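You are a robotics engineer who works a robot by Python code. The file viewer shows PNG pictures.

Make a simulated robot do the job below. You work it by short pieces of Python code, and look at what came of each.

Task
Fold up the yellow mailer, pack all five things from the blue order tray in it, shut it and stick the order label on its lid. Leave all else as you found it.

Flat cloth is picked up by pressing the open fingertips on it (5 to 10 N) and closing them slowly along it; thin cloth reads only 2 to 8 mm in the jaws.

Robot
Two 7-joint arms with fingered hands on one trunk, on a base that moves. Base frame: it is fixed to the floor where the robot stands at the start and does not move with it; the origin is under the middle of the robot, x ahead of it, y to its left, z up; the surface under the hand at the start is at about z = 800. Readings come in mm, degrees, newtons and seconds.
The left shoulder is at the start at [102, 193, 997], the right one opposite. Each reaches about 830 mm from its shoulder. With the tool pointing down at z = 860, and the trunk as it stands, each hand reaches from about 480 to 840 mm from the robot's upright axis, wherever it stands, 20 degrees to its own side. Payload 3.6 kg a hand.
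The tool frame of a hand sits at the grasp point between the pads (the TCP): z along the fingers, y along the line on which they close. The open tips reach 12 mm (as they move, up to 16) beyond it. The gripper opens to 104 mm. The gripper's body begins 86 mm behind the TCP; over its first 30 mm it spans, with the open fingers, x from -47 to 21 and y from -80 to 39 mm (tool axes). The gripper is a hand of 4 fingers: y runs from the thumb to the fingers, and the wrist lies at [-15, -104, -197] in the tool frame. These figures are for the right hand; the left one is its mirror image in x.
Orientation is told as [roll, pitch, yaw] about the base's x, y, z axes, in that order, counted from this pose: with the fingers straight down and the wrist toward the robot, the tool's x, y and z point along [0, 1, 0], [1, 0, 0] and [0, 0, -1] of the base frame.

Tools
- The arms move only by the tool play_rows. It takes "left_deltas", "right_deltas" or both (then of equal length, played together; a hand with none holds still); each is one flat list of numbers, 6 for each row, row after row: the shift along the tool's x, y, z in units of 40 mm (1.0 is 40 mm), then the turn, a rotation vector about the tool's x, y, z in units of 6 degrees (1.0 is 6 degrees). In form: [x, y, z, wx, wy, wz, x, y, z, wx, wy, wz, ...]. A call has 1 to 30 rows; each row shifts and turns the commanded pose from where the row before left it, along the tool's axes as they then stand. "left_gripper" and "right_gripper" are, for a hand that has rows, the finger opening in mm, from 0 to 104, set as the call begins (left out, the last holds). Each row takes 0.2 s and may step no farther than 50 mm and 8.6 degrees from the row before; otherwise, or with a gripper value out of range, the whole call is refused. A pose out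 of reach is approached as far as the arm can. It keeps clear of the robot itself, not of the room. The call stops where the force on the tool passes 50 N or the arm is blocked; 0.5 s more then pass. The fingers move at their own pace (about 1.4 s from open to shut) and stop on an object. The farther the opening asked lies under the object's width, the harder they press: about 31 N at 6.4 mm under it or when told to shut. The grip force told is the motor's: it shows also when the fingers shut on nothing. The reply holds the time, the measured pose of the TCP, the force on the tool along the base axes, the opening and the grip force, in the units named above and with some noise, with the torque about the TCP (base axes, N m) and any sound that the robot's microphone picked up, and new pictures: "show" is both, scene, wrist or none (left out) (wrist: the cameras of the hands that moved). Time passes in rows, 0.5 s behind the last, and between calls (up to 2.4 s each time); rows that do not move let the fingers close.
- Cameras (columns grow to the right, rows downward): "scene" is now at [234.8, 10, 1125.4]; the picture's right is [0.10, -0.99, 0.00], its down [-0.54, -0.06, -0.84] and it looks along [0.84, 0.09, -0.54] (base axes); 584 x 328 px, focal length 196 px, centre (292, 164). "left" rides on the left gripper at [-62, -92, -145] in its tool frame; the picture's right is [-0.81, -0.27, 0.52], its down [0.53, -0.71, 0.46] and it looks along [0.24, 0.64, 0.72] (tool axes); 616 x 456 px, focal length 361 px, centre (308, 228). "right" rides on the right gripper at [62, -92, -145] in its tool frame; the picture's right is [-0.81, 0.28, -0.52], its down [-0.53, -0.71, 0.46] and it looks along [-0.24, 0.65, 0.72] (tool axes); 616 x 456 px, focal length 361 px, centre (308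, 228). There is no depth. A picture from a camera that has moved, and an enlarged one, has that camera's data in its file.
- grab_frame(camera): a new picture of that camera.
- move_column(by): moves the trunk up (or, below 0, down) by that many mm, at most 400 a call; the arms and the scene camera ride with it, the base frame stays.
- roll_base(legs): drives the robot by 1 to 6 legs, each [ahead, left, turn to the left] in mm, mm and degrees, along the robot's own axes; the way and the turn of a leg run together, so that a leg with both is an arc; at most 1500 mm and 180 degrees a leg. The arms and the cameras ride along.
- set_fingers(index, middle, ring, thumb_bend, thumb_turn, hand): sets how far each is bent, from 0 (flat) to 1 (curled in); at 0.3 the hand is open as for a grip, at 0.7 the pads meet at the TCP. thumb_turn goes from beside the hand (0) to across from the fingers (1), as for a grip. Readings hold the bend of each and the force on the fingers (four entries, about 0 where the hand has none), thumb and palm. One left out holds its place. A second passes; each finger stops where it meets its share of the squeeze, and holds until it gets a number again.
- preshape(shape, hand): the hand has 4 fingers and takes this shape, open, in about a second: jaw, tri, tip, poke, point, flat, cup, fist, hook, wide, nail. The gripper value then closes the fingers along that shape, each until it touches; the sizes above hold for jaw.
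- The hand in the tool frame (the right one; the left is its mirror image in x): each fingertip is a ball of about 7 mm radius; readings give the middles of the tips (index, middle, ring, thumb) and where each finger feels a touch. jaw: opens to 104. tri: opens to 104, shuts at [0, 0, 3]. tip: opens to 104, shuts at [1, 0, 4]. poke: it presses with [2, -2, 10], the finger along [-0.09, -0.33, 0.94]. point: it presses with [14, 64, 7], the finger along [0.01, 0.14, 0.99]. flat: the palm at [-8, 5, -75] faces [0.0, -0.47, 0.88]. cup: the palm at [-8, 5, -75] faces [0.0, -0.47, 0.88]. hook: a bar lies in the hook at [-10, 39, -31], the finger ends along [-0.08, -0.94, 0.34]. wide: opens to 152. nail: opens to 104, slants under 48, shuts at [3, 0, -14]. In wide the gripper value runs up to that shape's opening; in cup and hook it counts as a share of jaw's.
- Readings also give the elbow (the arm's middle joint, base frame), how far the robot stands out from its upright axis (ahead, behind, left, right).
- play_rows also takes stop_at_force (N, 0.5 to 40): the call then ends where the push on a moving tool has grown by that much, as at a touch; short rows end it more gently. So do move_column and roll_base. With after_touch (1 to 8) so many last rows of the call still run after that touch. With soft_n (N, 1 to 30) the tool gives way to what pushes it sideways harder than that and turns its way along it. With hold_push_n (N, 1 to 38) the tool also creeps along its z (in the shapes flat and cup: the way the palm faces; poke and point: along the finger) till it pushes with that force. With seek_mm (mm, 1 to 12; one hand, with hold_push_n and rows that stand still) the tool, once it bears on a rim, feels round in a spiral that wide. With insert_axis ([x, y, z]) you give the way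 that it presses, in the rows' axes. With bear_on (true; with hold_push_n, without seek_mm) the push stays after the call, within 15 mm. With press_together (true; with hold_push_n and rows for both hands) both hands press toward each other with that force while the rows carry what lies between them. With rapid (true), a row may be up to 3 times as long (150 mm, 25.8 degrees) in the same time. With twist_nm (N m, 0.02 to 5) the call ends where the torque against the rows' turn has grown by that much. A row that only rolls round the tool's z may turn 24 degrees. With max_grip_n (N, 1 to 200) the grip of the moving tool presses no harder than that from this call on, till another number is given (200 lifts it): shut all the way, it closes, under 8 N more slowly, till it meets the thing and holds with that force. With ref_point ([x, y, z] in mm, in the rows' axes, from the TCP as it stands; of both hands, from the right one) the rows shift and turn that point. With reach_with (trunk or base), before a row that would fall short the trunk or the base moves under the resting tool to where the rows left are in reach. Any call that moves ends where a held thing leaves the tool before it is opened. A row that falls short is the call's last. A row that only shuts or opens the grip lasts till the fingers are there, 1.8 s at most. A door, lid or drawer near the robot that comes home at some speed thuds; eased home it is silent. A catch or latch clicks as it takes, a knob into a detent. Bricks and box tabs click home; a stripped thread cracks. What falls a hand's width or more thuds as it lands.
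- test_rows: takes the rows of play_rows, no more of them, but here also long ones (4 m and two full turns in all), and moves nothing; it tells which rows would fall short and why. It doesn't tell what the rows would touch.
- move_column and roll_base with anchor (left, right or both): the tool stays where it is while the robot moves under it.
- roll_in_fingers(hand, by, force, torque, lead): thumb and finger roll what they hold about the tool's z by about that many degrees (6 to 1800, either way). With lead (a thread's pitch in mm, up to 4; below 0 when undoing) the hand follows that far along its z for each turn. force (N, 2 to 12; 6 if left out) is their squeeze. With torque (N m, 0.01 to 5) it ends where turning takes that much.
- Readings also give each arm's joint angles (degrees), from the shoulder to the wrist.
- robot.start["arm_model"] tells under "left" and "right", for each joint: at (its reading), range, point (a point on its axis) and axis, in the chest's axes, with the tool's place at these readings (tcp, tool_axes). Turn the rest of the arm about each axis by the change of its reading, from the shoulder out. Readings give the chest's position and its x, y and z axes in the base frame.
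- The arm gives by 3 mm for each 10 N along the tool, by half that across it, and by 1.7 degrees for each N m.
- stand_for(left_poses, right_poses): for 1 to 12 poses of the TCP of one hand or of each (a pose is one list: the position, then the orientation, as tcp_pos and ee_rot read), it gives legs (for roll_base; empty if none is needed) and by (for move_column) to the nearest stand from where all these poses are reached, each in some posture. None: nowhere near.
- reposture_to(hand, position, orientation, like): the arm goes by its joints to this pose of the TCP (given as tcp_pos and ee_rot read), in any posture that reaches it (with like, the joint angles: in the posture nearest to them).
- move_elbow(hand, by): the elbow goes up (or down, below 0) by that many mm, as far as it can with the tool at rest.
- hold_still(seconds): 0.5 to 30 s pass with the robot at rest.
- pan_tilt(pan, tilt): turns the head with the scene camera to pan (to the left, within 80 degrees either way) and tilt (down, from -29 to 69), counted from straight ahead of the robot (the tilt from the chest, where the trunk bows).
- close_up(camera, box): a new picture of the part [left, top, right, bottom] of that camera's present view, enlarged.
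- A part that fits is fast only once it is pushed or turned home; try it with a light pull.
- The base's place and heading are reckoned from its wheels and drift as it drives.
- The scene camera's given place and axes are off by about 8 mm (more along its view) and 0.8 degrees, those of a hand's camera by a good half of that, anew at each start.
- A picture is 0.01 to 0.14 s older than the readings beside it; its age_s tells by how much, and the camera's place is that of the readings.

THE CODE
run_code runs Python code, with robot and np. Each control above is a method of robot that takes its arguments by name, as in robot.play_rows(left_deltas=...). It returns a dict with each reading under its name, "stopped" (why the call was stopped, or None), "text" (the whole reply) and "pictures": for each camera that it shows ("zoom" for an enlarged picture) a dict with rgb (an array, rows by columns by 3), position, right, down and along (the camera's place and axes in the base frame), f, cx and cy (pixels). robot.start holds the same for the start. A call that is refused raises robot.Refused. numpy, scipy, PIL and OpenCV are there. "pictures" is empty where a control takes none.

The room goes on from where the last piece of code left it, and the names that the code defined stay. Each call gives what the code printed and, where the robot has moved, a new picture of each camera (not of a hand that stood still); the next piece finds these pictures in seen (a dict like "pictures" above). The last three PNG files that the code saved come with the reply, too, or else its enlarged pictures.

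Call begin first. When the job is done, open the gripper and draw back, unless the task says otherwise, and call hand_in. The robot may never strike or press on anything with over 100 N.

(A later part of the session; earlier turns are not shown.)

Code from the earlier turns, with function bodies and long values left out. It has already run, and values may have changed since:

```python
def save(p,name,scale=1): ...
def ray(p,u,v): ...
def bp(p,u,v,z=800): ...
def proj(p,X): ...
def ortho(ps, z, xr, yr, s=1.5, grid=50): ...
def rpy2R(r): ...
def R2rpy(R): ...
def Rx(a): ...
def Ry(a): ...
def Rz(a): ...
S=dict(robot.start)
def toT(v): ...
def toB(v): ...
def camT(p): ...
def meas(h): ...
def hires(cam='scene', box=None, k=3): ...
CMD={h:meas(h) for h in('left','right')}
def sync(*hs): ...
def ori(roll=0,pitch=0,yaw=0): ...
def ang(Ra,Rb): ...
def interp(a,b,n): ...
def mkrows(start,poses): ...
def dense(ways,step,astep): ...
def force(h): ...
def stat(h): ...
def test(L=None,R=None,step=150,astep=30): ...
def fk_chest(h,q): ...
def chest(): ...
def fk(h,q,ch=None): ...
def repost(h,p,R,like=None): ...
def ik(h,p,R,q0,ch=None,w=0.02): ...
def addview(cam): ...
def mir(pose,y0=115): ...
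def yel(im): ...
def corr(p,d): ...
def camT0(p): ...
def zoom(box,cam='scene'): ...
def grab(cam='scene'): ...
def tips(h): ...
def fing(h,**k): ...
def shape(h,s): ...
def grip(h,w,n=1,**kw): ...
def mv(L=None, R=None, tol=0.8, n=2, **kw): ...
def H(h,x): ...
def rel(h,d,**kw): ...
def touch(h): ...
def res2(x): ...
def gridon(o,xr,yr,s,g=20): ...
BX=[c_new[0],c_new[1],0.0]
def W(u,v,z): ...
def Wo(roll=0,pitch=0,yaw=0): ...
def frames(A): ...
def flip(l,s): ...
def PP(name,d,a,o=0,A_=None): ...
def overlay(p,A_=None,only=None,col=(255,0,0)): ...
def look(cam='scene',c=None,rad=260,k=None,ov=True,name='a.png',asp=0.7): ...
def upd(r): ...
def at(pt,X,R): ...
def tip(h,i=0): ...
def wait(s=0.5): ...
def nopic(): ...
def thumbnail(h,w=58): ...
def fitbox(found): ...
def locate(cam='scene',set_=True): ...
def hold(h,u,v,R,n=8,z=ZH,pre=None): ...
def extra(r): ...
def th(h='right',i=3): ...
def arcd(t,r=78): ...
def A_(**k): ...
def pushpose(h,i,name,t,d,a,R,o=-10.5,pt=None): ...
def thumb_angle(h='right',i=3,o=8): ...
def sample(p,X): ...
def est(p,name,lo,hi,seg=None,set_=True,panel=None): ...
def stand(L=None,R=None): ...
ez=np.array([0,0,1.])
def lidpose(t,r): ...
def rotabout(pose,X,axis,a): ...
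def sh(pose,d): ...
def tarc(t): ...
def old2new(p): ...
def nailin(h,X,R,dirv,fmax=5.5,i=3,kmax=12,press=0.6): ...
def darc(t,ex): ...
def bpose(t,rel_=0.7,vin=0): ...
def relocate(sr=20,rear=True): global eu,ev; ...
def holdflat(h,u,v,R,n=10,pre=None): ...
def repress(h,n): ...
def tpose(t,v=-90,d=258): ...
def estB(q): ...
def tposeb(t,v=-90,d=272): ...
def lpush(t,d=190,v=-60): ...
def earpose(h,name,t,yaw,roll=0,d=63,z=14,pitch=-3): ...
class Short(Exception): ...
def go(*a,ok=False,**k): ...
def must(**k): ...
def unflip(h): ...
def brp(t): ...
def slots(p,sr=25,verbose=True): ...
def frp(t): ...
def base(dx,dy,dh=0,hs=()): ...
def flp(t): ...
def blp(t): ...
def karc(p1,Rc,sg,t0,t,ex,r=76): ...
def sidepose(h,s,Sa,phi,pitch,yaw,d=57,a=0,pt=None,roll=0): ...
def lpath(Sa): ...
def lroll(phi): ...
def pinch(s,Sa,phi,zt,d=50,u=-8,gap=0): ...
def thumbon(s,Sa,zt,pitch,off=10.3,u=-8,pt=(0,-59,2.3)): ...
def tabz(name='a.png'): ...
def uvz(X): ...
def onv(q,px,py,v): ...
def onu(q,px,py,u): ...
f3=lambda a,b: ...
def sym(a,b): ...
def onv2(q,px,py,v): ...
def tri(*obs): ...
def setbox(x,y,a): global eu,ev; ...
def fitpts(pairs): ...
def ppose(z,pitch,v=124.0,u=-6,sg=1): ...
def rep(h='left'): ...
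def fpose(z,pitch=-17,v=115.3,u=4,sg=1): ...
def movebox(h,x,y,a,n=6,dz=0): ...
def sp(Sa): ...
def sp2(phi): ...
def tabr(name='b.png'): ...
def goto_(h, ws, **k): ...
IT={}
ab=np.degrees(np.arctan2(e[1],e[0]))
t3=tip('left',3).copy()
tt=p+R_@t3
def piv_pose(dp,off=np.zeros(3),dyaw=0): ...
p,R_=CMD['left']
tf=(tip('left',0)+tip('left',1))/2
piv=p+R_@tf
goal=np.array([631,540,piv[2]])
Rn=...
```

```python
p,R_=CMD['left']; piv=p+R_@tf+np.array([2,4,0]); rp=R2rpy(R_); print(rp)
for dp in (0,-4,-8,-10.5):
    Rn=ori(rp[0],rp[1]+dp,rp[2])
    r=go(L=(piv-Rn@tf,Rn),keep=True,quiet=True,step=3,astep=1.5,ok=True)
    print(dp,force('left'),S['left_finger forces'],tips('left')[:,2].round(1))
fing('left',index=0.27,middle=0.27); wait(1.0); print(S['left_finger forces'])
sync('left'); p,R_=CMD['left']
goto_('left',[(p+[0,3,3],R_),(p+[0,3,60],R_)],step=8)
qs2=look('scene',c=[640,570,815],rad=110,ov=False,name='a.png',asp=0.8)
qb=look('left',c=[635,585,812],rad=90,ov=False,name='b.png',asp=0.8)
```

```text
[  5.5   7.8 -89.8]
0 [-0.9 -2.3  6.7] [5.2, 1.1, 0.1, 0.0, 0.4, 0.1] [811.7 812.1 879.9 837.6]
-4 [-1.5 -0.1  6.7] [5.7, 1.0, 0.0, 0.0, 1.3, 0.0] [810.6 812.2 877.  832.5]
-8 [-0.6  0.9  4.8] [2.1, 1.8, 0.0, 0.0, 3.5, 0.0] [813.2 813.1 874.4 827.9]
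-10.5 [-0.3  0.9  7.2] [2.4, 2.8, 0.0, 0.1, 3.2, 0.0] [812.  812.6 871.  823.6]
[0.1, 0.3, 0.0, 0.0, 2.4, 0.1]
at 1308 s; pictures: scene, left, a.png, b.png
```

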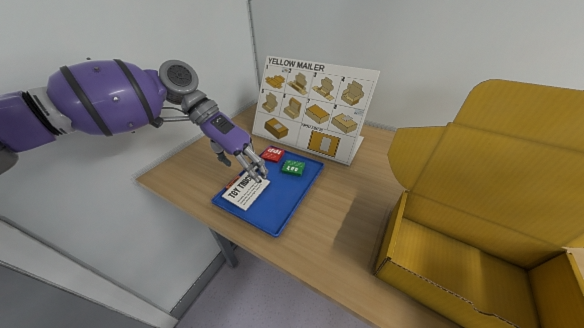

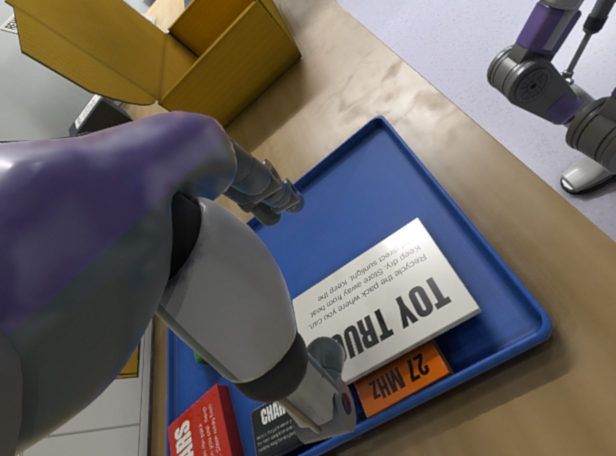

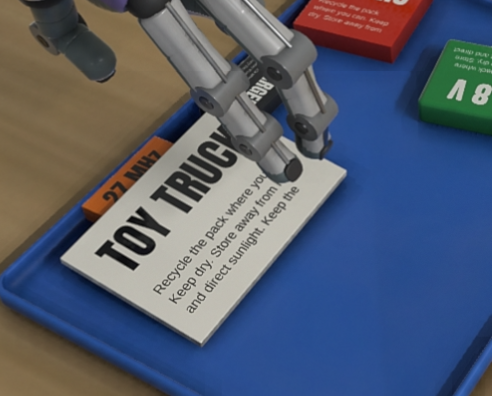

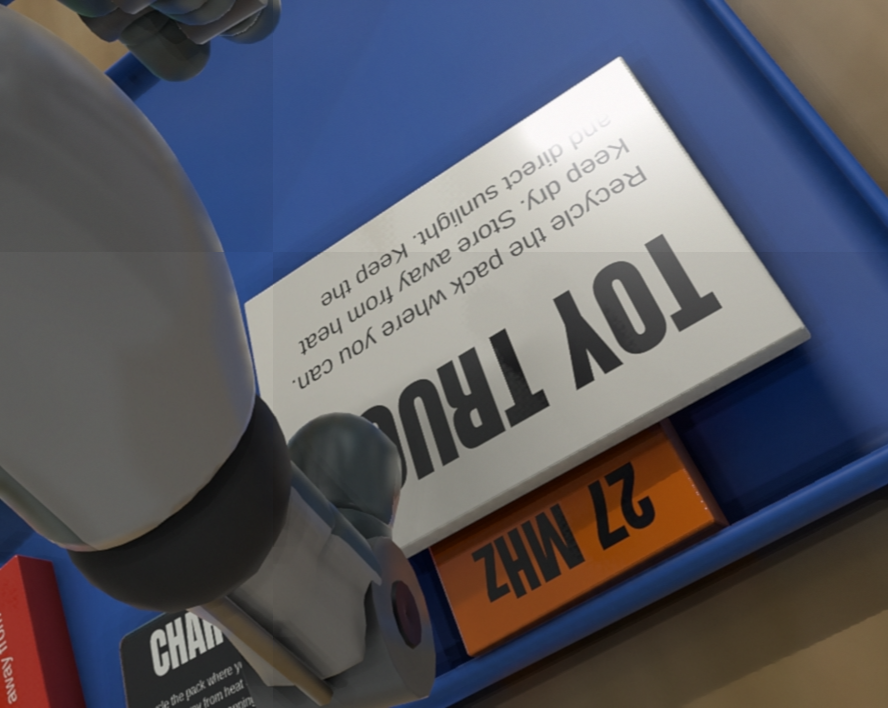

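```python
P=[tri((qs2,*a),(qb,*b_)) for a,b_ in (((202,341),(620,57)),((61,257),(808,331)),((346,171),(246,302)))]
print([(p.round(1),r_[0]) for p,r_ in P])
NLo,NHi,FLo=[p for p,_ in P]
cb=(NHi+FLo)/2; e=FLo-NLo; ab=np.degrees(np.arctan2(e[1],e[0])); e2=NHi-NLo; sl=np.degrees(np.arcsin(e2[2]/np.linalg.norm(e2))); print(cb,ab,sl,np.linalg.norm(e))
print('near rim',bp(qb,800,130,811.5).round(1))
rel('left',[0,0,20],quiet=True)
shape('left','tri'); r=grip('left',104,6,max_grip_n=40)
fing('left',index=0.26,middle=0.26,thumb_bend=0.22); wait(1.0); ft=np.array(S['left_fingertips']); print(ft,S['left_bend']); nopic()
```

```text
[(array([574.5, 544.7, 807.6]), np.float64(0.7)), (array([574. , 618.1, 817.8]), np.float64(0.8)), (array([678.2, 544.5, 811.2]), np.float64(0.4))]
[626.1 581.3 814.5] -0.15928621794351655 7.8971165098645 103.76064332492145
near rim [554.8 584.1 811.5]
[[ -6.4  64.    0.3]
 [ 11.1  66.7   4.2]
 [ 24.1  -7.5 -55.5]
 [ -1.  -65.   -0.5]] [0.26, 0.26, 0.95, 0.16, 0.97]
at 1315 s; pictures: scene, left, a.png
```

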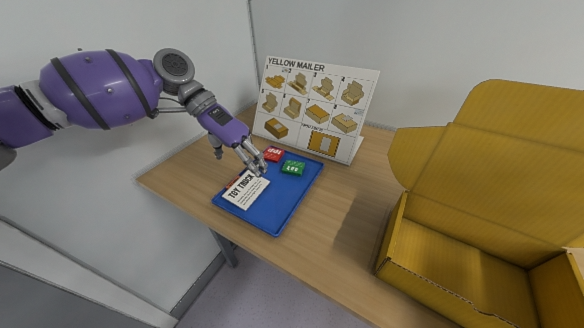

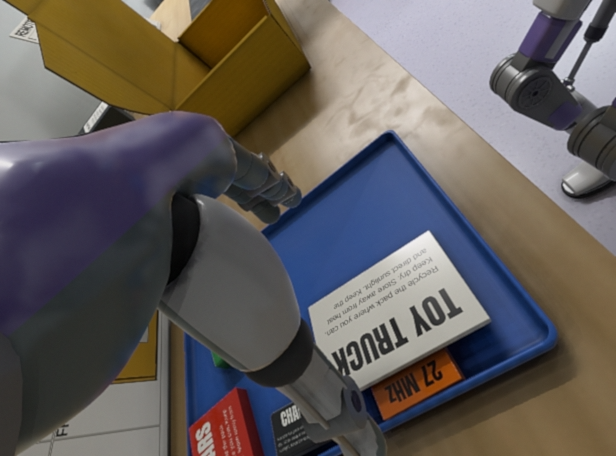

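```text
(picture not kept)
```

```python
t3=tip('left',3).copy(); Rb=ori(9,-0.3,0)
T0=np.array([564.6,580,0])
mv(L=[at(t3,T0+[0,0,900],ori(5,0,-45)),at(t3,T0+[0,0,850],Rb)],n=0)
mv(L=at(t3,T0+[0,0,826],Rb),n=2,step=8,stop_at_force=3); print(tips('left').round(1))
qb=look('left',c=[625,580,812],rad=90,ov=False,name='b.png',asp=0.8)
qs2=look('scene',c=[600,570,815],rad=90,ov=False,name='a.png',asp=0.8)
```

```text
L p[630.9 582.1 849.2] rpy[ 9.1 -0.3  0.3] err[ 1.3  1.  -0.8] 0.3d F[ 0.   0.3 -0.4] w115.6 ff[0.0, 0.0, 0.0, 0.0, 0.1, 0.0]
L p[630.9 581.3 826. ] rpy[ 9.1 -0.2  0.2] err[ 1.3  0.2 -0. ] 0.2d F[ 0.3  0.3 -0.1] w115.6 ff[0.0, 0.1, 0.0, 0.1, 0.0, 0.1]
[[694.9 575.2 824.9]
 [697.6 593.1 823.8]
 [623.2 596.2 884.6]
 [565.9 580.  826.1]]
at 1323 s; pictures: scene, left, b.png, a.png
```

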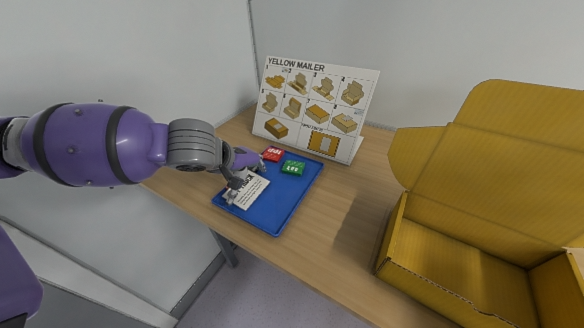

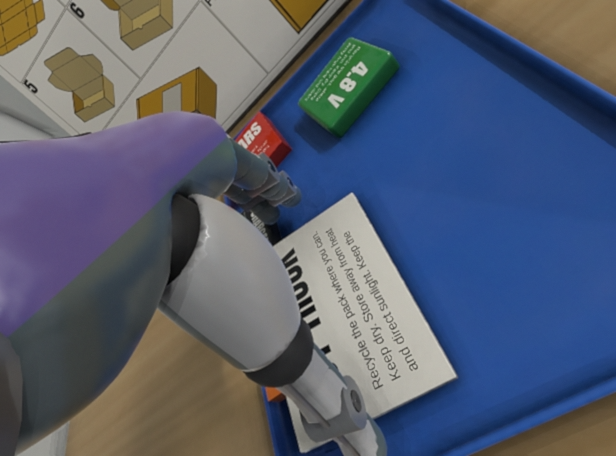

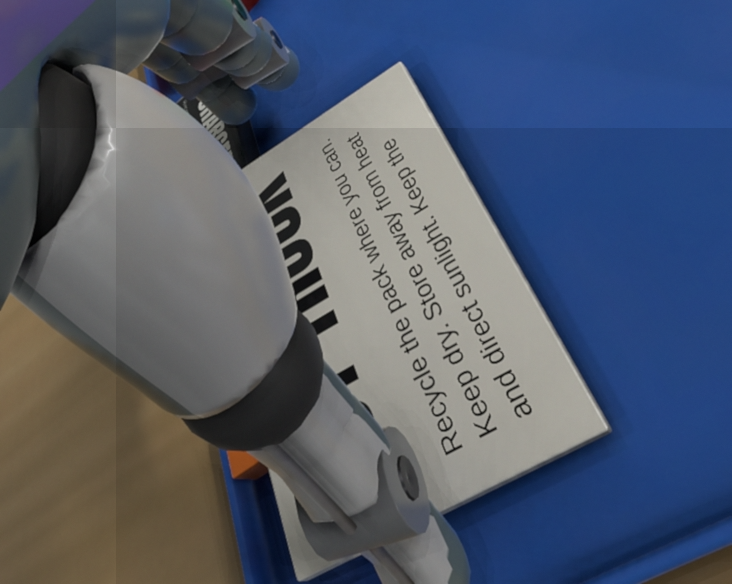

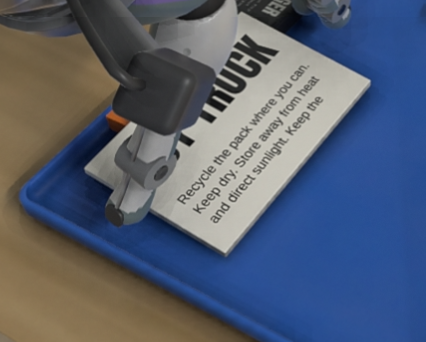

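```python
Rb=ori(9,-1.6,0); T0=np.array([564.8,578.8,0])
mv(L=at(t3,T0+[0,0,820],Rb),n=2,step=4,stop_at_force=3)
rel('left',[0,0,-12],step=1,stop_at_force=2); print(tips('left').round(1),S.get('left_touch'),S['left_finger forces'])
if tips('left')[3][2]<813:
    sync('left'); p,R_=CMD['left']; go(L=(p+ez*0.5,R_),keep=True,quiet=True)
    r=grip('left',85,6,max_grip_n=10)
    print(stat('left'),S['left_fingertips'],tips('left').round(1),S.get('left_touch'))
qb=look('left',c=[625,580,812],rad=90,ov=False,name='b.png',asp=0.8)
qs2=look('scene',c=[600,570,815],rad=90,ov=False,name='a.png',asp=0.8)
```

```text
L p[630.2 578.9 821.6] rpy[ 8.7 -1.5  0.3] err[ 0.4 -1.   0.1] 0.4d F[0.2 0.4 0.3] w115.6 ff[0.0, 0.0, 0.0, 0.1, 0.0, 0.1]
  >> stopped in row 9 (left hand): FORCE
L p[629.3 577.9 817.1] rpy[ 8.9 -1.4  0.2] err[-0.9 -0.9  7.5] 0.2d F[ 0.5 -0.1  0.1] w116.1 ff[0.0, 0.1, 0.1, 0.0, 1.0, 0.0]
[[693.3 571.9 817.4]
 [696.  589.8 816.3]
 [620.3 593.1 875.5]
 [563.6 578.2 816.8]] [None, None, None, [-3.5, -76.5, 1.7]] [0.0, 0.1, 0.1, 0.0, 1.0, 0.0]
at 1330 s; pictures: scene, left, b.png, a.png
```

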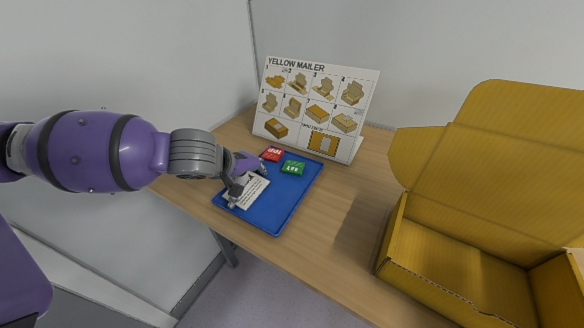

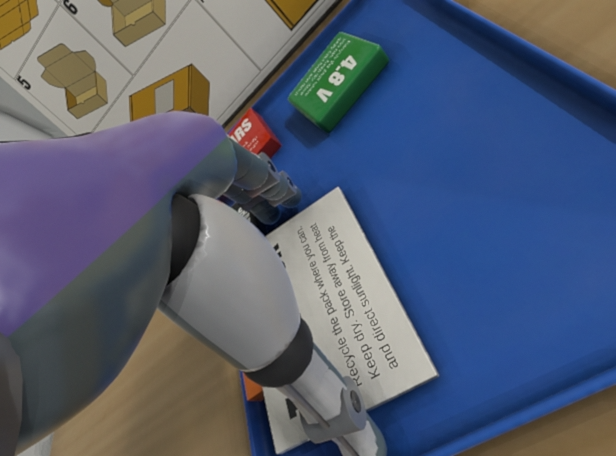

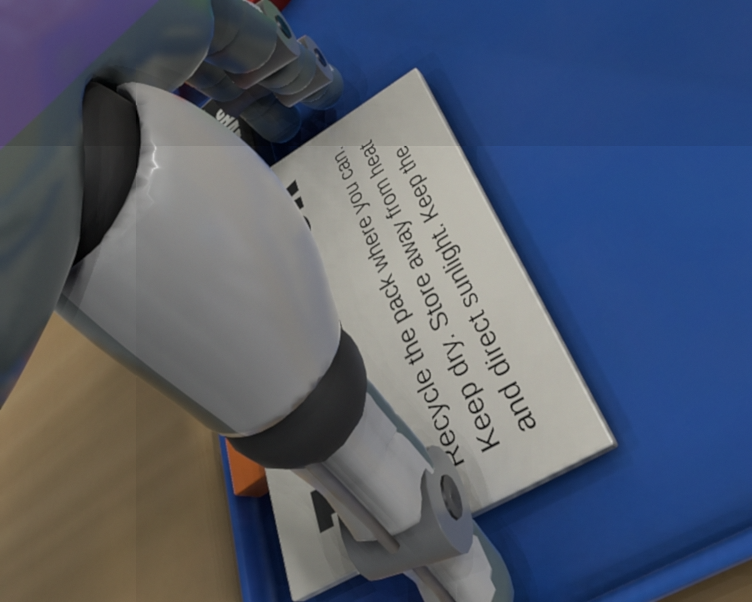

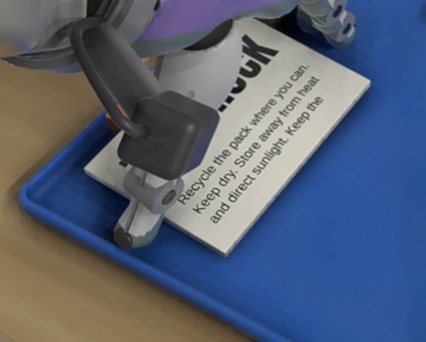

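```python
sync('left'); p,R_=CMD['left']
mv(L=[(p+[0,0,1],R_),(p+[5.5,0.5,0.5],R_)],n=1,step=2); print(tips('left').round(1))
rel('left',[0,0,-9],step=1,stop_at_force=2); print(tips('left').round(1),S.get('left_touch'),S['left_finger forces'])
if tips('left')[3][2]<813:
    sync('left'); p,R_=CMD['left']; go(L=(p+ez*0.3,R_),keep=True,quiet=True)
    r=grip('left',85,6,max_grip_n=10)
    print(stat('left'),S['left_fingertips'],tips('left').round(1),S.get('left_touch'))
qb=look('left',c=[625,580,812],rad=90,ov=False,name='b.png',asp=0.8)
qs2=look('scene',c=[600,570,815],rad=90,ov=False,name='a.png',asp=0.8)
```

```text
L p[635.  579.2 819.1] rpy[ 9.  -1.5  0.2] err[0.3 0.7 1.5] 0.1d F[-0.3 -0.6  0.1] w116.0 ff[0.1, 0.0, 0.0, 0.0, 0.0, 0.1]
[[699.1 573.1 819.5]
 [701.7 591.  818.4]
 [626.  594.3 877.5]
 [569.3 578.1 818.2]]
  >> stopped in row 9 (left hand): FORCE
L p[635.  578.4 810.9] rpy[ 8.9 -1.4  0.2] err[-0.  -0.8  0.8] 0.1d F[0.3 0.2 2. ] w116.2 ff[0.0, 0.1, 0.1, 0.1, 0.9, 0.1]
[[699.1 572.3 811.2]
 [700.3 589.7 812.4]
 [626.  593.5 869.3]
 [568.8 577.7 811. ]] [None, None, None, [-0.9, -65.8, 5.1]] [0.0, 0.1, 0.1, 0.1, 0.9, 0.1]
L p[635.4 578.  813.3] rpy[ 8.9 -1.6  0.1] err[ 0.4 -0.3  2.1] 0.2d F[0.5 0.5 2.9] w101.5 ff[8.4, 4.5, 0.0, 0.0, 12.4, 0.0] [[-9.3, 57.5, 3.0], [8.7, 55.8, 4.3], [25.2, -5.8, -64.8], [1.3, -61.5, 1.0]] [[693.  569.4 810.5]
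 [691.2 587.4 812. ]
 [627.7 592.9 881. ]
 [573.9 579.4 810.8]] [[-8.1, 49.7, -1.5], [8.5, 52.2, 2.5], None, [-0.2, -53.8, -0.9]]
at 1339 s; pictures: scene, left, b.png, a.png
```

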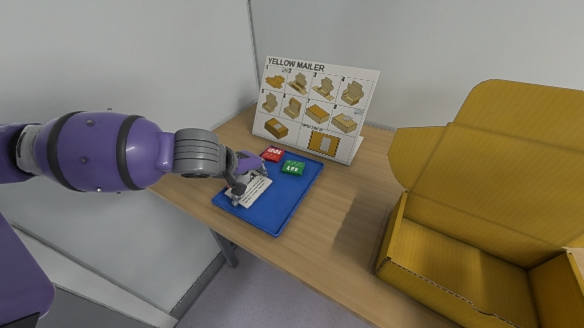

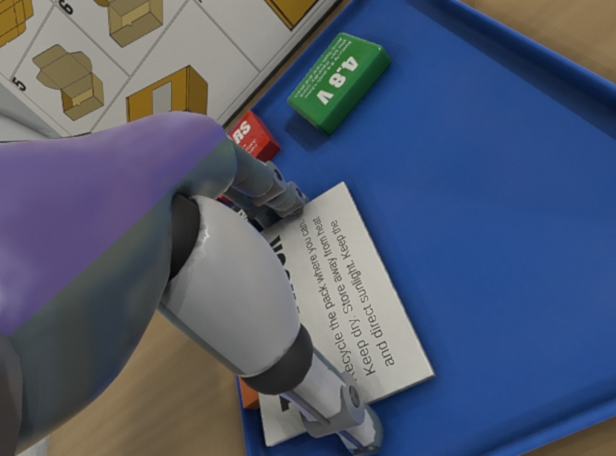

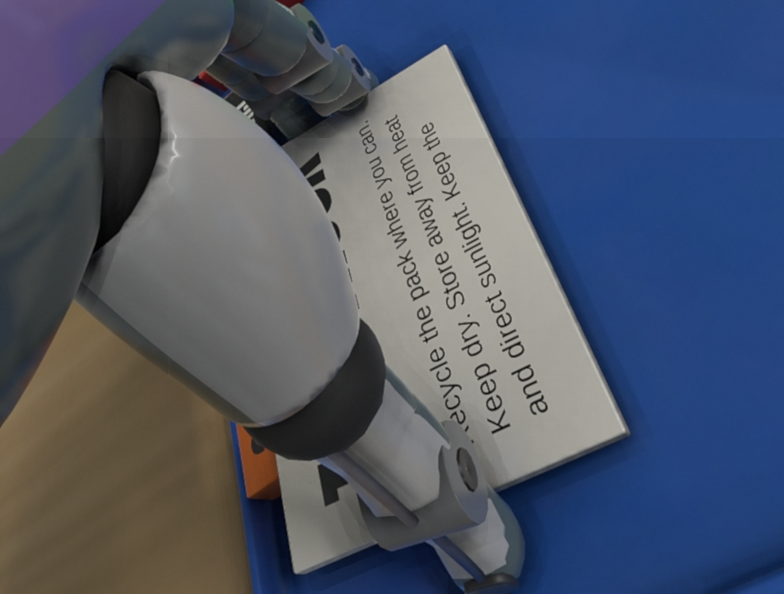

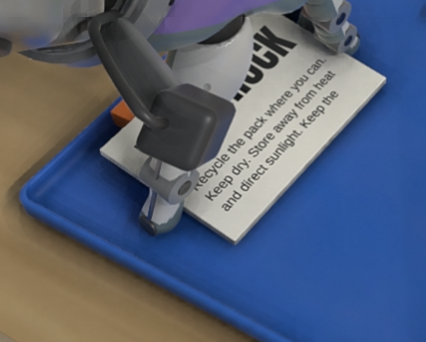

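```python
p,R_=CMD['left']
r=go(L=(p+ez*16,R_),keep=True,step=4,ok=True); print(S.get('left_touch'))
for i in range(2):
    wait(1.5); print(S['left_grip_width'],S['left_finger forces'],S.get('left_touch'))
qb=look('left',c=[630,580,828],rad=90,ov=False,name='b.png',asp=0.8)
r=upd(robot.pan_tilt(pan=-8,tilt=50))
q=look('scene',c=W(0,0,850),rad=260,ov=True,name='a.png')
```

```text
L p[636.  578.4 828.7] rpy[ 8.9 -1.6  0.2] err[1.  0.  1.5] 0.2d F[ 0.7  0.1 -0.9] w96.3 ff[6.6, 4.1, 0.0, 0.1, 10.8, 0.0]
[[-8.0, 51.0, 0.8], [9.3, 50.0, 2.2], None, [-1.1, -53.2, -1.3]]
101.6 [6.2, 3.7, 0.0, 0.1, 10.0, 0.1] [[-7.8, 50.7, 1.3], [8.9, 51.2, 2.6], None, [0.2, -53.9, 1.6]]
90.3 [0.0, 0.0, 0.0, 0.0, 0.1, 0.0] None
at 1348 s; pictures: scene, left, b.png, a.png
```

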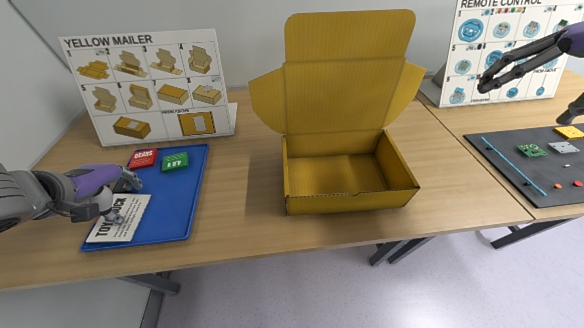

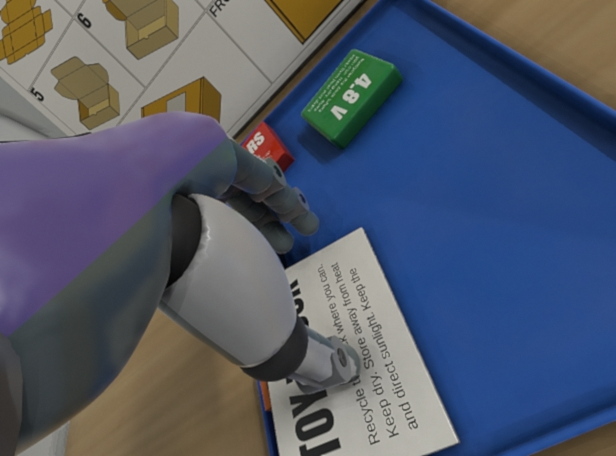

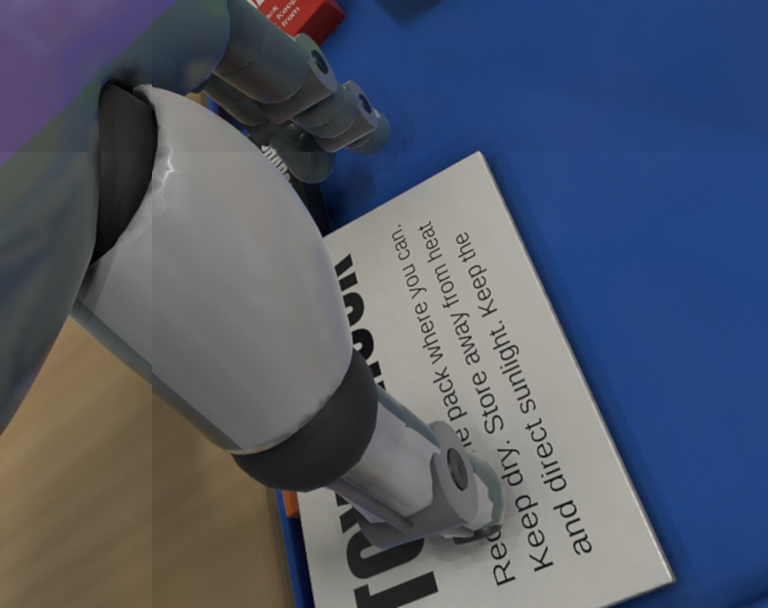

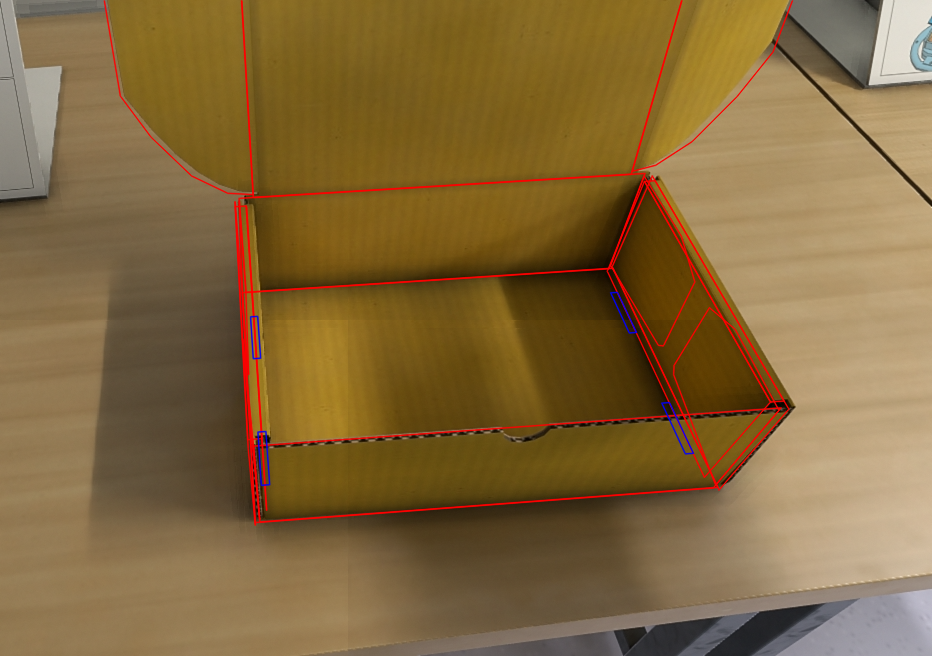

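```python
r=upd(robot.pan_tilt(pan=40,tilt=48))
sync('left'); p,R_=CMD['left']
goto_('left',[(p+ez*70,R_),(np.array([640,600,930.]),ori(0,0,-60))],step=20)
r=grip('left',90,3,max_grip_n=12)
qb=look('left',c=[605,580,812],rad=100,ov=False,name='b.png',asp=0.8)
qs2=look('scene',c=[610,575,812],rad=100,ov=False,name='a.png',asp=0.8)
```

```text
>> stopped in row 2 (left hand): the held thing left the tool; the commanded pose is now the measured one
at 1356 s; pictures: scene, left, b.png, a.png
```

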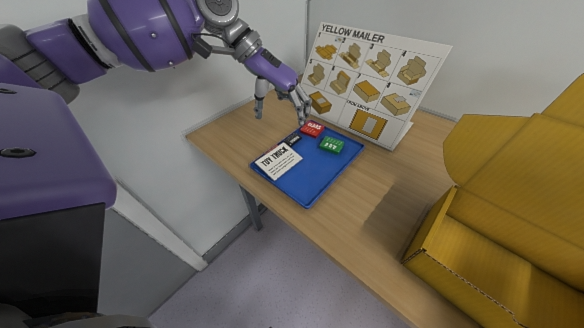

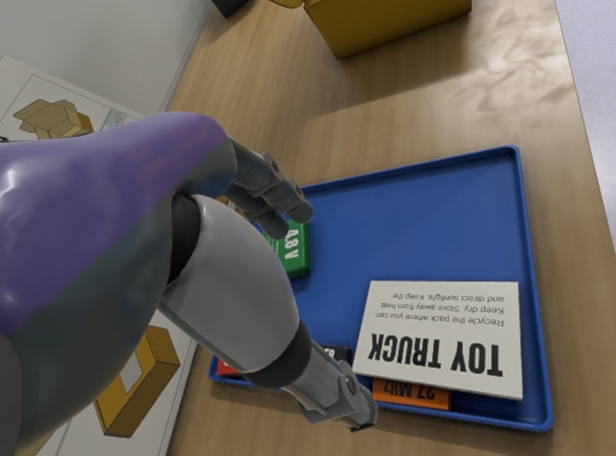

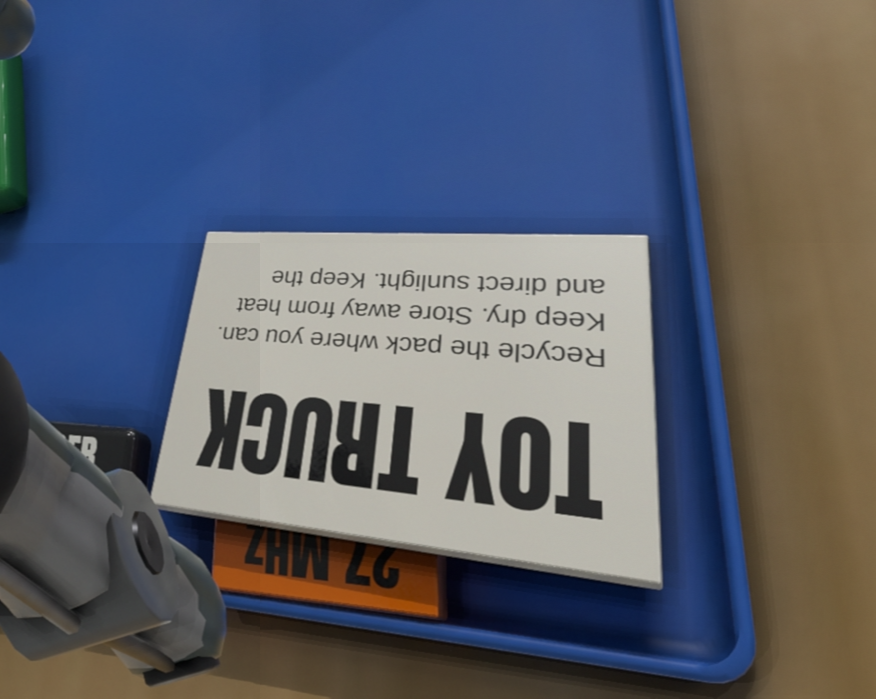

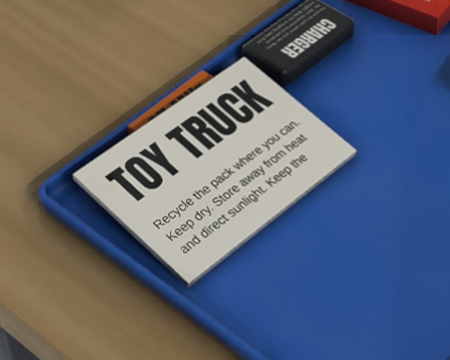

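```python
P=[tri((qs2,*a),(qb,*b_)) for a,b_ in (((188,281),(647,235)),((72,173),(662,585)),((356,151),(207,232)),((246,57),(153,503)))]
print([(p.round(1),r_[0]) for p,r_ in P])
NLo,NHi,FLo,FHi=[p for p,_ in P]; cb=(NLo+NHi+FLo+FHi)/4; e=FLo-NLo; ab=np.degrees(np.arctan2(e[1],e[0])); print(cb,ab)
print('rim',tri((qs2,42,190),(qb,748,668)))
r=grip('left',104,3); ft=np.array(S['left_fingertips']); print(ft)
tf=(ft[0]+ft[1])/2; Rb=ori(3,-0.5,-90)
F0=np.array([cb[0]+2,(NLo[1]+FLo[1])/2-11,0])
mv(L=[at(tf,F0+ez*860,Rb),at(tf,F0+ez*822,Rb)],n=1,step=12,stop_at_force=3); print(tips('left').round(1))
mv(L=at(tf,F0+ez*812.8,Rb),n=1,step=2,stop_at_force=2); print(tips('left').round(1),S['left_finger forces'])
qs2=look('scene',c=[610,590,812],rad=100,ov=False,name='a.png',asp=0.8)
```

```text
[(array([561.5, 552.4, 808.8]), np.float64(0.1)), (array([564.3, 624.7, 821.9]), np.float64(0.0)), (array([665.8, 547.7, 807.7]), np.float64(0.2)), (array([669. , 619.6, 820.7]), np.float64(0.8))]
[615.2 586.1 814.8] -2.599037508594757
rim (array([553.3, 635.6, 811.9]), array([0.8, 0.8]))
[[ -9.   58.9   4. ]
 [  9.   58.9   4.2]
 [ 25.4  -6.7 -55.1]
 [  0.4 -58.5   0.6]]
L p[616.4 598.6 827.5] rpy[  3.1  -0.3 -90. ] err[-0.5  0.6  1.9] 0.2d F[ 0.6 -0.8  0.6] w97.7 ff[0.0, 0.0, 0.1, 0.0, 0.0, 0.0]
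[[607.7 539.7 823.3]
 [625.6 539.7 824.1]
 [638.8 605.6 883.9]
 [616.9 657.1 826.6]]
L p[616.8 597.8 817.7] rpy[  3.   -1.1 -90. ] err[-0.2 -0.2  1.3] 0.6d F[-0.6  0.2 -0.1] w97.7 ff[0.0, 0.0, 0.0, 0.0, 0.0, 0.1]
[[608.  538.9 814.4]
 [626.  538.9 815.1]
 [639.3 605.6 873.9]
 [617.2 656.3 816. ]] [0.0, 0.0, 0.0, 0.0, 0.0, 0.1]
at 1371 s; pictures: scene, left, a.png
```

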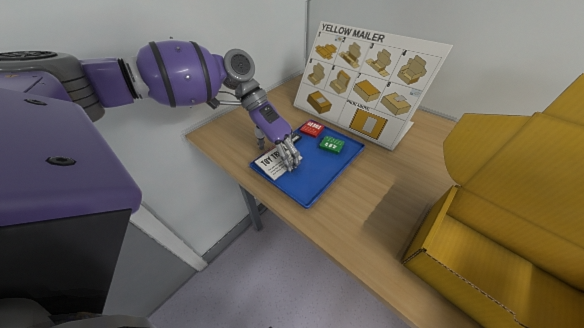

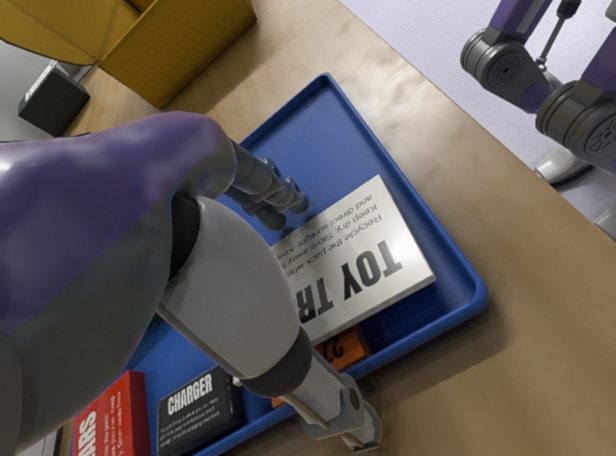

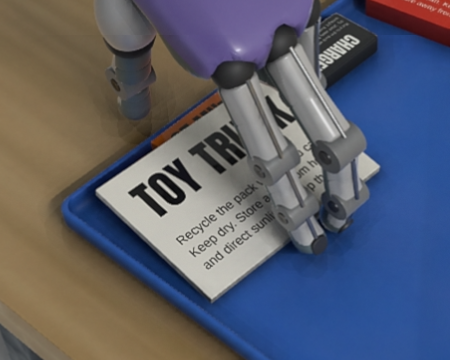

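```python
rel('left',[0,0,-6],step=0.7,stop_at_force=1.5); print(tips('left').round(1))
sync('left'); p,R_=CMD['left']
for dy in (10,20,28,35):
    r=go(L=(p+[0,dy,0],R_),keep=True,quiet=True,step=3,ok=True); print(dy,tips('left')[:2].round(1).tolist(),force('left'),S['left_finger forces'])
qs2=look('scene',c=[610,600,812],rad=100,ov=False,name='c.png',asp=0.8)
r=go(L=(p+[0,28,0.5],R_),keep=True,quiet=True,step=2,ok=True)
qs2=look('scene',c=[610,600,812],rad=100,ov=False,name='a.png',asp=0.8)
qb=look('left',c=[605,610,812],rad=100,ov=False,name='b.png',asp=0.8)
```

```text
>> stopped in row 6 (left hand): FORCE
L p[617.4 598.3 813.6] rpy[  3.   -1.1 -90. ] err[0.6 0.4 1.9] 0.0d F[ 0.2 -0.5 -0.1] w97.6 ff[0.0, 0.4, 0.0, 0.1, 0.0, 0.0]
[[608.6 539.3 810.3]
 [626.6 539.3 811. ]
 [639.9 606.1 869.8]
 [617.3 657.5 811.8]]
10 [[608.8, 549.8, 811.0], [626.8, 549.8, 811.7]] [0.3 0.3 0.5] [0.1, 0.1, 0.1, 0.0, 0.1, 0.0]
20 [[609.5, 560.5, 810.6], [627.5, 560.5, 811.3]] [ 0.3 -0.3  0. ] [0.3, 0.6, 0.0, 0.0, 0.1, 0.1]
28 [[610.1, 569.3, 811.7], [627.7, 568.5, 811.1]] [-0.4 -0.4  0.2] [0.2, 0.1, 0.0, 0.0, 0.0, 0.1]
35 [[608.5, 574.4, 812.7], [626.1, 573.6, 812.1]] [0.  0.  0.7] [0.2, 0.2, 0.0, 0.1, 0.0, 0.0]
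at 1381 s; pictures: scene, left, c.png, a.png, b.png
```

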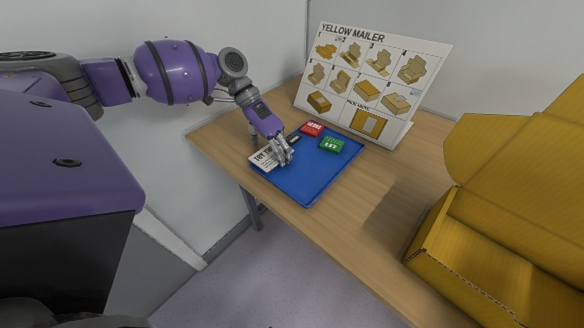

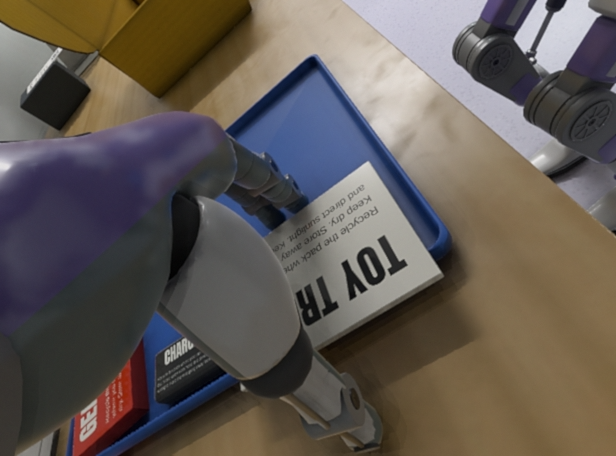

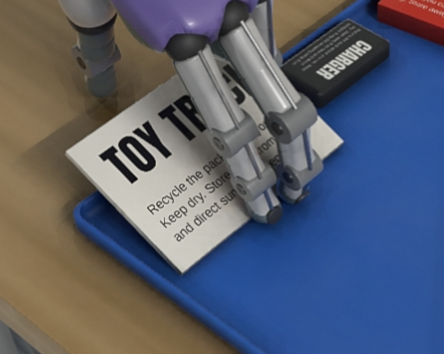

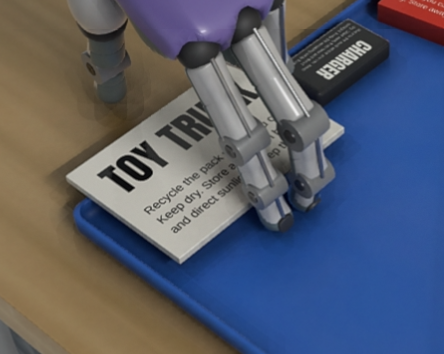

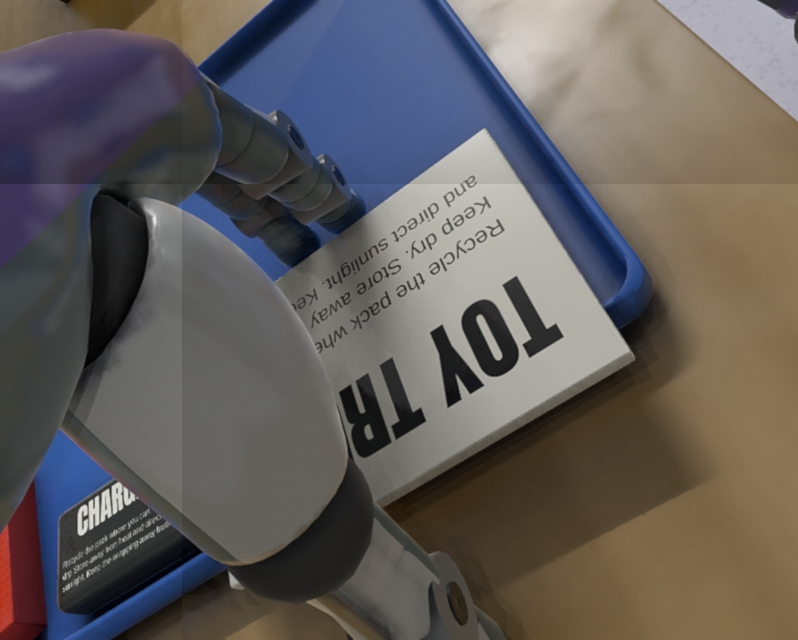

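```python
P=[tri((qs2,*a),(qb,*b_)) for a,b_ in (((179,259),(485,128)),((66,176),(633,355)))]
print([(p.round(1),r_[0]) for p,r_ in P])
NR,NL=[p for p,_ in P]; e=NL-NR; ab=np.degrees(np.arctan2(e[1],e[0]))-90; cb=(NR+NL)/2+Rz(ab)[:,0]*52.1; print(cb,ab)
Rb=ori(1.5,-1.0,ab-90)
sync('left'); p,R_=CMD['left']
go(L=(p+[0,0,2],R_),quiet=True)
r=go(L=(np.array([cb[0],cb[1],817.3]),Rb),step=2,lg=88,quiet=True)
mv(L=(np.array([cb[0],cb[1],816.8]),Rb),n=2); print(tips('left').round(1))
r=grip('left',55,6,max_grip_n=9)
print(stat('left'),S['left_fingertips'],tips('left').round(1),S.get('left_touch'))
p,R_=CMD['left']
r=go(L=(p+ez*8,R_),keep=True,step=3,ok=True); print(S.get('left_touch'))
for i in range(3):
    wait(1.5); print(S['left_grip_width'],S['left_finger forces'],S.get('left_touch'))
qs2=look('scene',c=[610,600,820],rad=100,ov=False,name='a.png',asp=0.8)
```

```text
[(array([561.8, 577.7, 817.1]), np.float64(0.1)), (array([562.3, 651.6, 816.8]), np.float64(0.4))]
[614.1 614.3 816.9] -0.42249692957770435
L p[613.8 612.8 817.4] rpy[  0.9  -1.  -90.5] err[-0.4 -1.4  0.6] 0.6d F[ 0.3 -0.   0.1] w88.6 ff[0.1, 0.0, 0.1, 0.0, 0.0, 0.0]
[[604.6 562.1 814.1]
 [622.1 562.2 814.4]
 [638.3 620.3 872.8]
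 [614.4 665.  813.5]]
L p[613.7 613.  817.4] rpy[  0.8  -0.8 -90.4] err[-0.4 -1.2  0.6] 0.7d F[-0.2  0.4  0.6] w68.6 ff[4.3, 4.9, 0.0, 0.1, 8.9, 0.1] [[-8.3, 41.3, 4.1], [9.4, 40.3, 4.2], [25.6, -5.8, -64.9], [-0.7, -43.2, 3.1]] [[605.2 571.7 813.8]
 [622.9 572.6 813.9]
 [638.4 619.6 882.6]
 [613.4 656.2 813.7]] [[-9.3, 35.5, 4.6], [8.9, 36.1, 3.7], None, [0.3, -37.7, 1.5]]
L p[613.8 615.6 825.7] rpy[  0.9  -0.8 -90.4] err[-0.4  1.3  0.9] 0.6d F[0.5 0.6 0.4] w68.6 ff[4.3, 4.9, 0.0, 0.0, 9.0, 0.0]
[[-7.7, 36.0, 3.9], [9.3, 35.8, 4.5], None, [-0.7, -38.0, 1.9]]
68.6 [4.3, 4.8, 0.1, 0.1, 9.0, 0.1] [[-8.1, 35.3, 3.4], [9.1, 35.6, 3.8], None, [-0.4, -37.9, 1.5]]
68.5 [4.4, 4.9, 0.1, 0.1, 9.3, 0.1] [[-9.4, 35.9, 4.1], [9.1, 36.4, 4.4], None, [-0.3, -38.6, 2.8]]
68.5 [4.5, 4.8, 0.0, 0.0, 9.3, 0.0] [[-9.6, 35.1, 4.6], [9.0, 36.0, 3.8], None, [0.2, -37.7, 1.8]]
at 1394 s; pictures: scene, left, a.png
```

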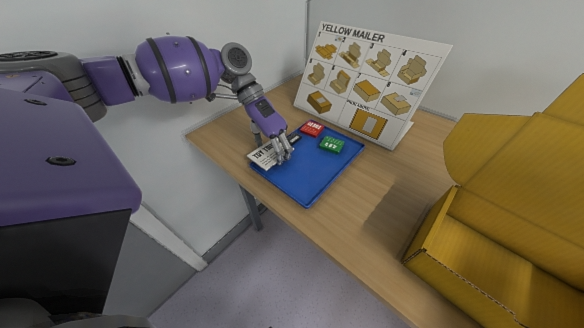

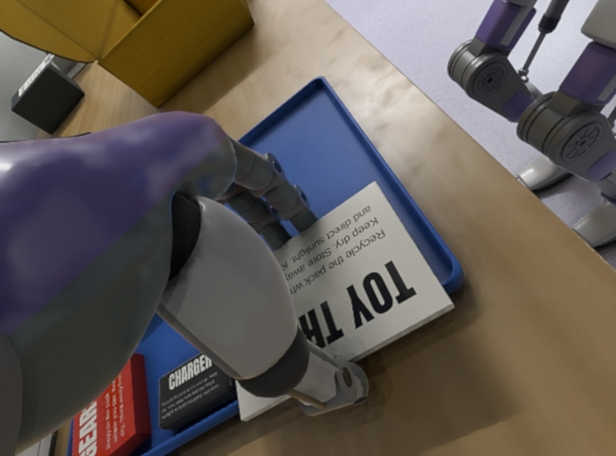

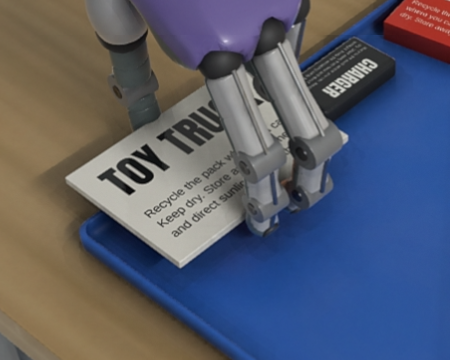

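```python
setbox(*(W(0,-2.5,0)[:2]),BX[2])
Rp_=Wo(1,-0.8,-90)
p,R_=CMD['left']
ws=[(p+ez*60,R_),(np.array([625,500,925.]),R_),(W(6,100,925),Rp_),(W(6,-38,925),Rp_)]
print(test(L=ws+[(W(6,-38,815),Rp_)]))
r=upd(robot.pan_tilt(pan=-10,tilt=52))
r=go(L=ws,step=30); print(S['left_finger forces'],S.get('left_touch'))
mv(L=(W(6,-38,826),Rp_),step=15,n=1); print(S['left_finger forces'])
rel('left',[0,0,-14],step=1.2,stop_at_force=2); print([uvz(t) for t in tips('left')])
q=look('scene',c=W(0,0,850),rad=220,ov=False,name='a.png')
```

```text
BX [653.4 112.5  -2.5]
every row is in reach
left fingertips at the last pose, as now bent (base frame): [[637.0, -103.0, 810.0], [654.0, -108.0, 810.0], [681.0, -68.0, 880.0], [667.0, -24.0, 810.0]]
L p[656.8  72.1 923.5] rpy[  1.2  -1.1 -92.5] err[-1.  -2.2 -1.5] 0.4d F[-0.2  1.  -0.1] w68.6 ff[4.3, 4.7, 0.1, 0.0, 8.9, 0.0]
[4.3, 4.7, 0.1, 0.0, 8.9, 0.0] [[-9.3, 36.1, 4.1], [8.9, 35.4, 3.1], None, [-0.5, -37.7, 1.8]]
L p[659.4  74.  826.7] rpy[  0.6  -0.6 -92.5] err[ 1.6 -0.3  0.7] 0.5d F[ 0.3  0.7 -0.4] w68.6 ff[4.3, 4.8, 0.0, 0.0, 8.9, 0.1]
[4.3, 4.8, 0.0, 0.0, 8.9, 0.1]
  >> stopped in row 12 (left hand): FORCE
L p[658.5  73.9 814.3] rpy[  0.6  -0.5 -92.5] err[-0.9 -0.1  1.6] 0.1d F[-0.9  0.3 -0.7] w68.5 ff[4.3, 4.7, 0.1, 0.0, 9.5, 0.2]
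[array([ -2. , -79.5, 810.6]), array([ 16.1, -78.7, 810.6]), array([ 30.7, -33.9, 880.8]), array([  6.1,   4.8, 810.8])]
at 1408 s; pictures: scene, left, a.png
```

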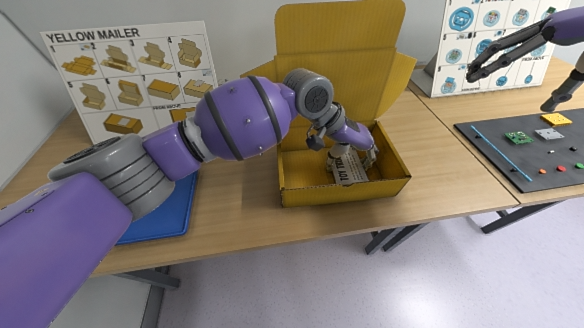

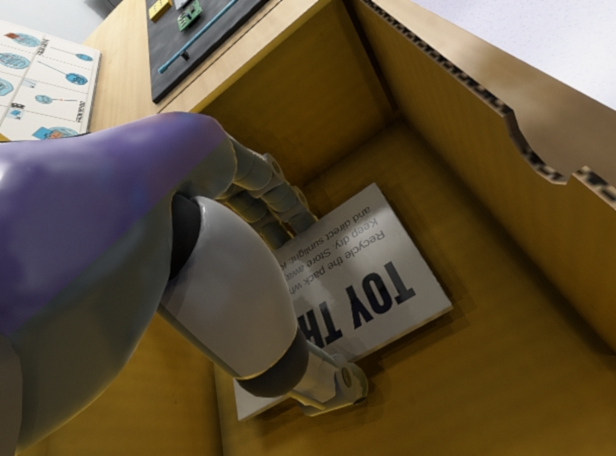

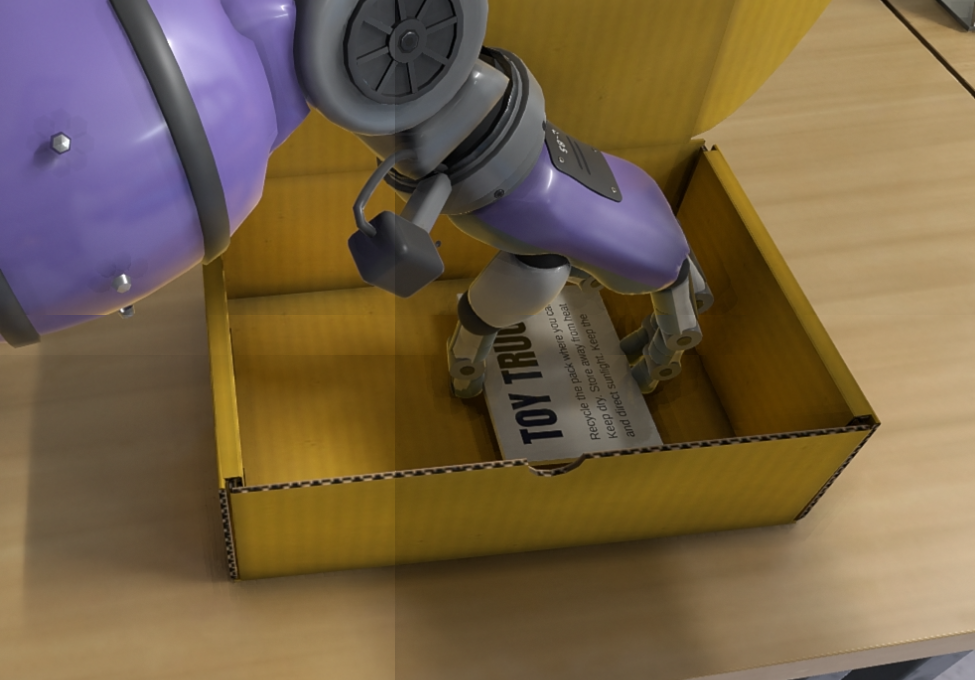

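```python
def release(wopen,up=112):
    sync('left'); p,R_=CMD['left']
    go(L=(p+ez*1.2,R_),quiet=True,ok=True)
    r=grip('left',wopen,4); print('released',S['left_finger forces'])
    sync('left'); p,R_=CMD['left']
    goto_('left',[(p+ez*20,R_),(p+ez*up,R_)],step=22)
release(88)
qb=look('left',c=W(6,-38,808),rad=120,ov=False,name='c.png',asp=0.8)
g=IT['green']; Rg=ori(0,-0.8,g['a']-90)
mv(L=[(np.array([660,330,930.]),Rg),(np.array([g['c'][0],g['c'][1],900]),Rg),(np.array([g['c'][0],g['c'][1],850]),Rg)],n=1,lg=78)
r=upd(robot.pan_tilt(pan=28,tilt=45))
qb=look('left',c=g['c'],rad=80,ov=False,name='b.png',asp=0.8)
qs2=look('scene',c=g['c'],rad=100,ov=False,name='a.png',asp=0.8)
print(tips('left').round(1))
```

```text
released [0.0, 0.1, 0.0, 0.0, 0.0, 0.0]
L p[757.9 511.8 849.9] rpy[  0.   -0.9 -75.6] err[-0.5 -0.3 -0.1] 0.1d F[ 0.2 -0.4 -0.5] w79.8 ff[0.0, 0.0, 0.0, 0.1, 0.1, 0.0]
[[760.7 464.8 847.3]
 [778.4 468.5 847. ]
 [780.  525.1 905.7]
 [745.2 557.5 846.7]]
at 1420 s; pictures: scene, left, c.png, b.png, a.png
```

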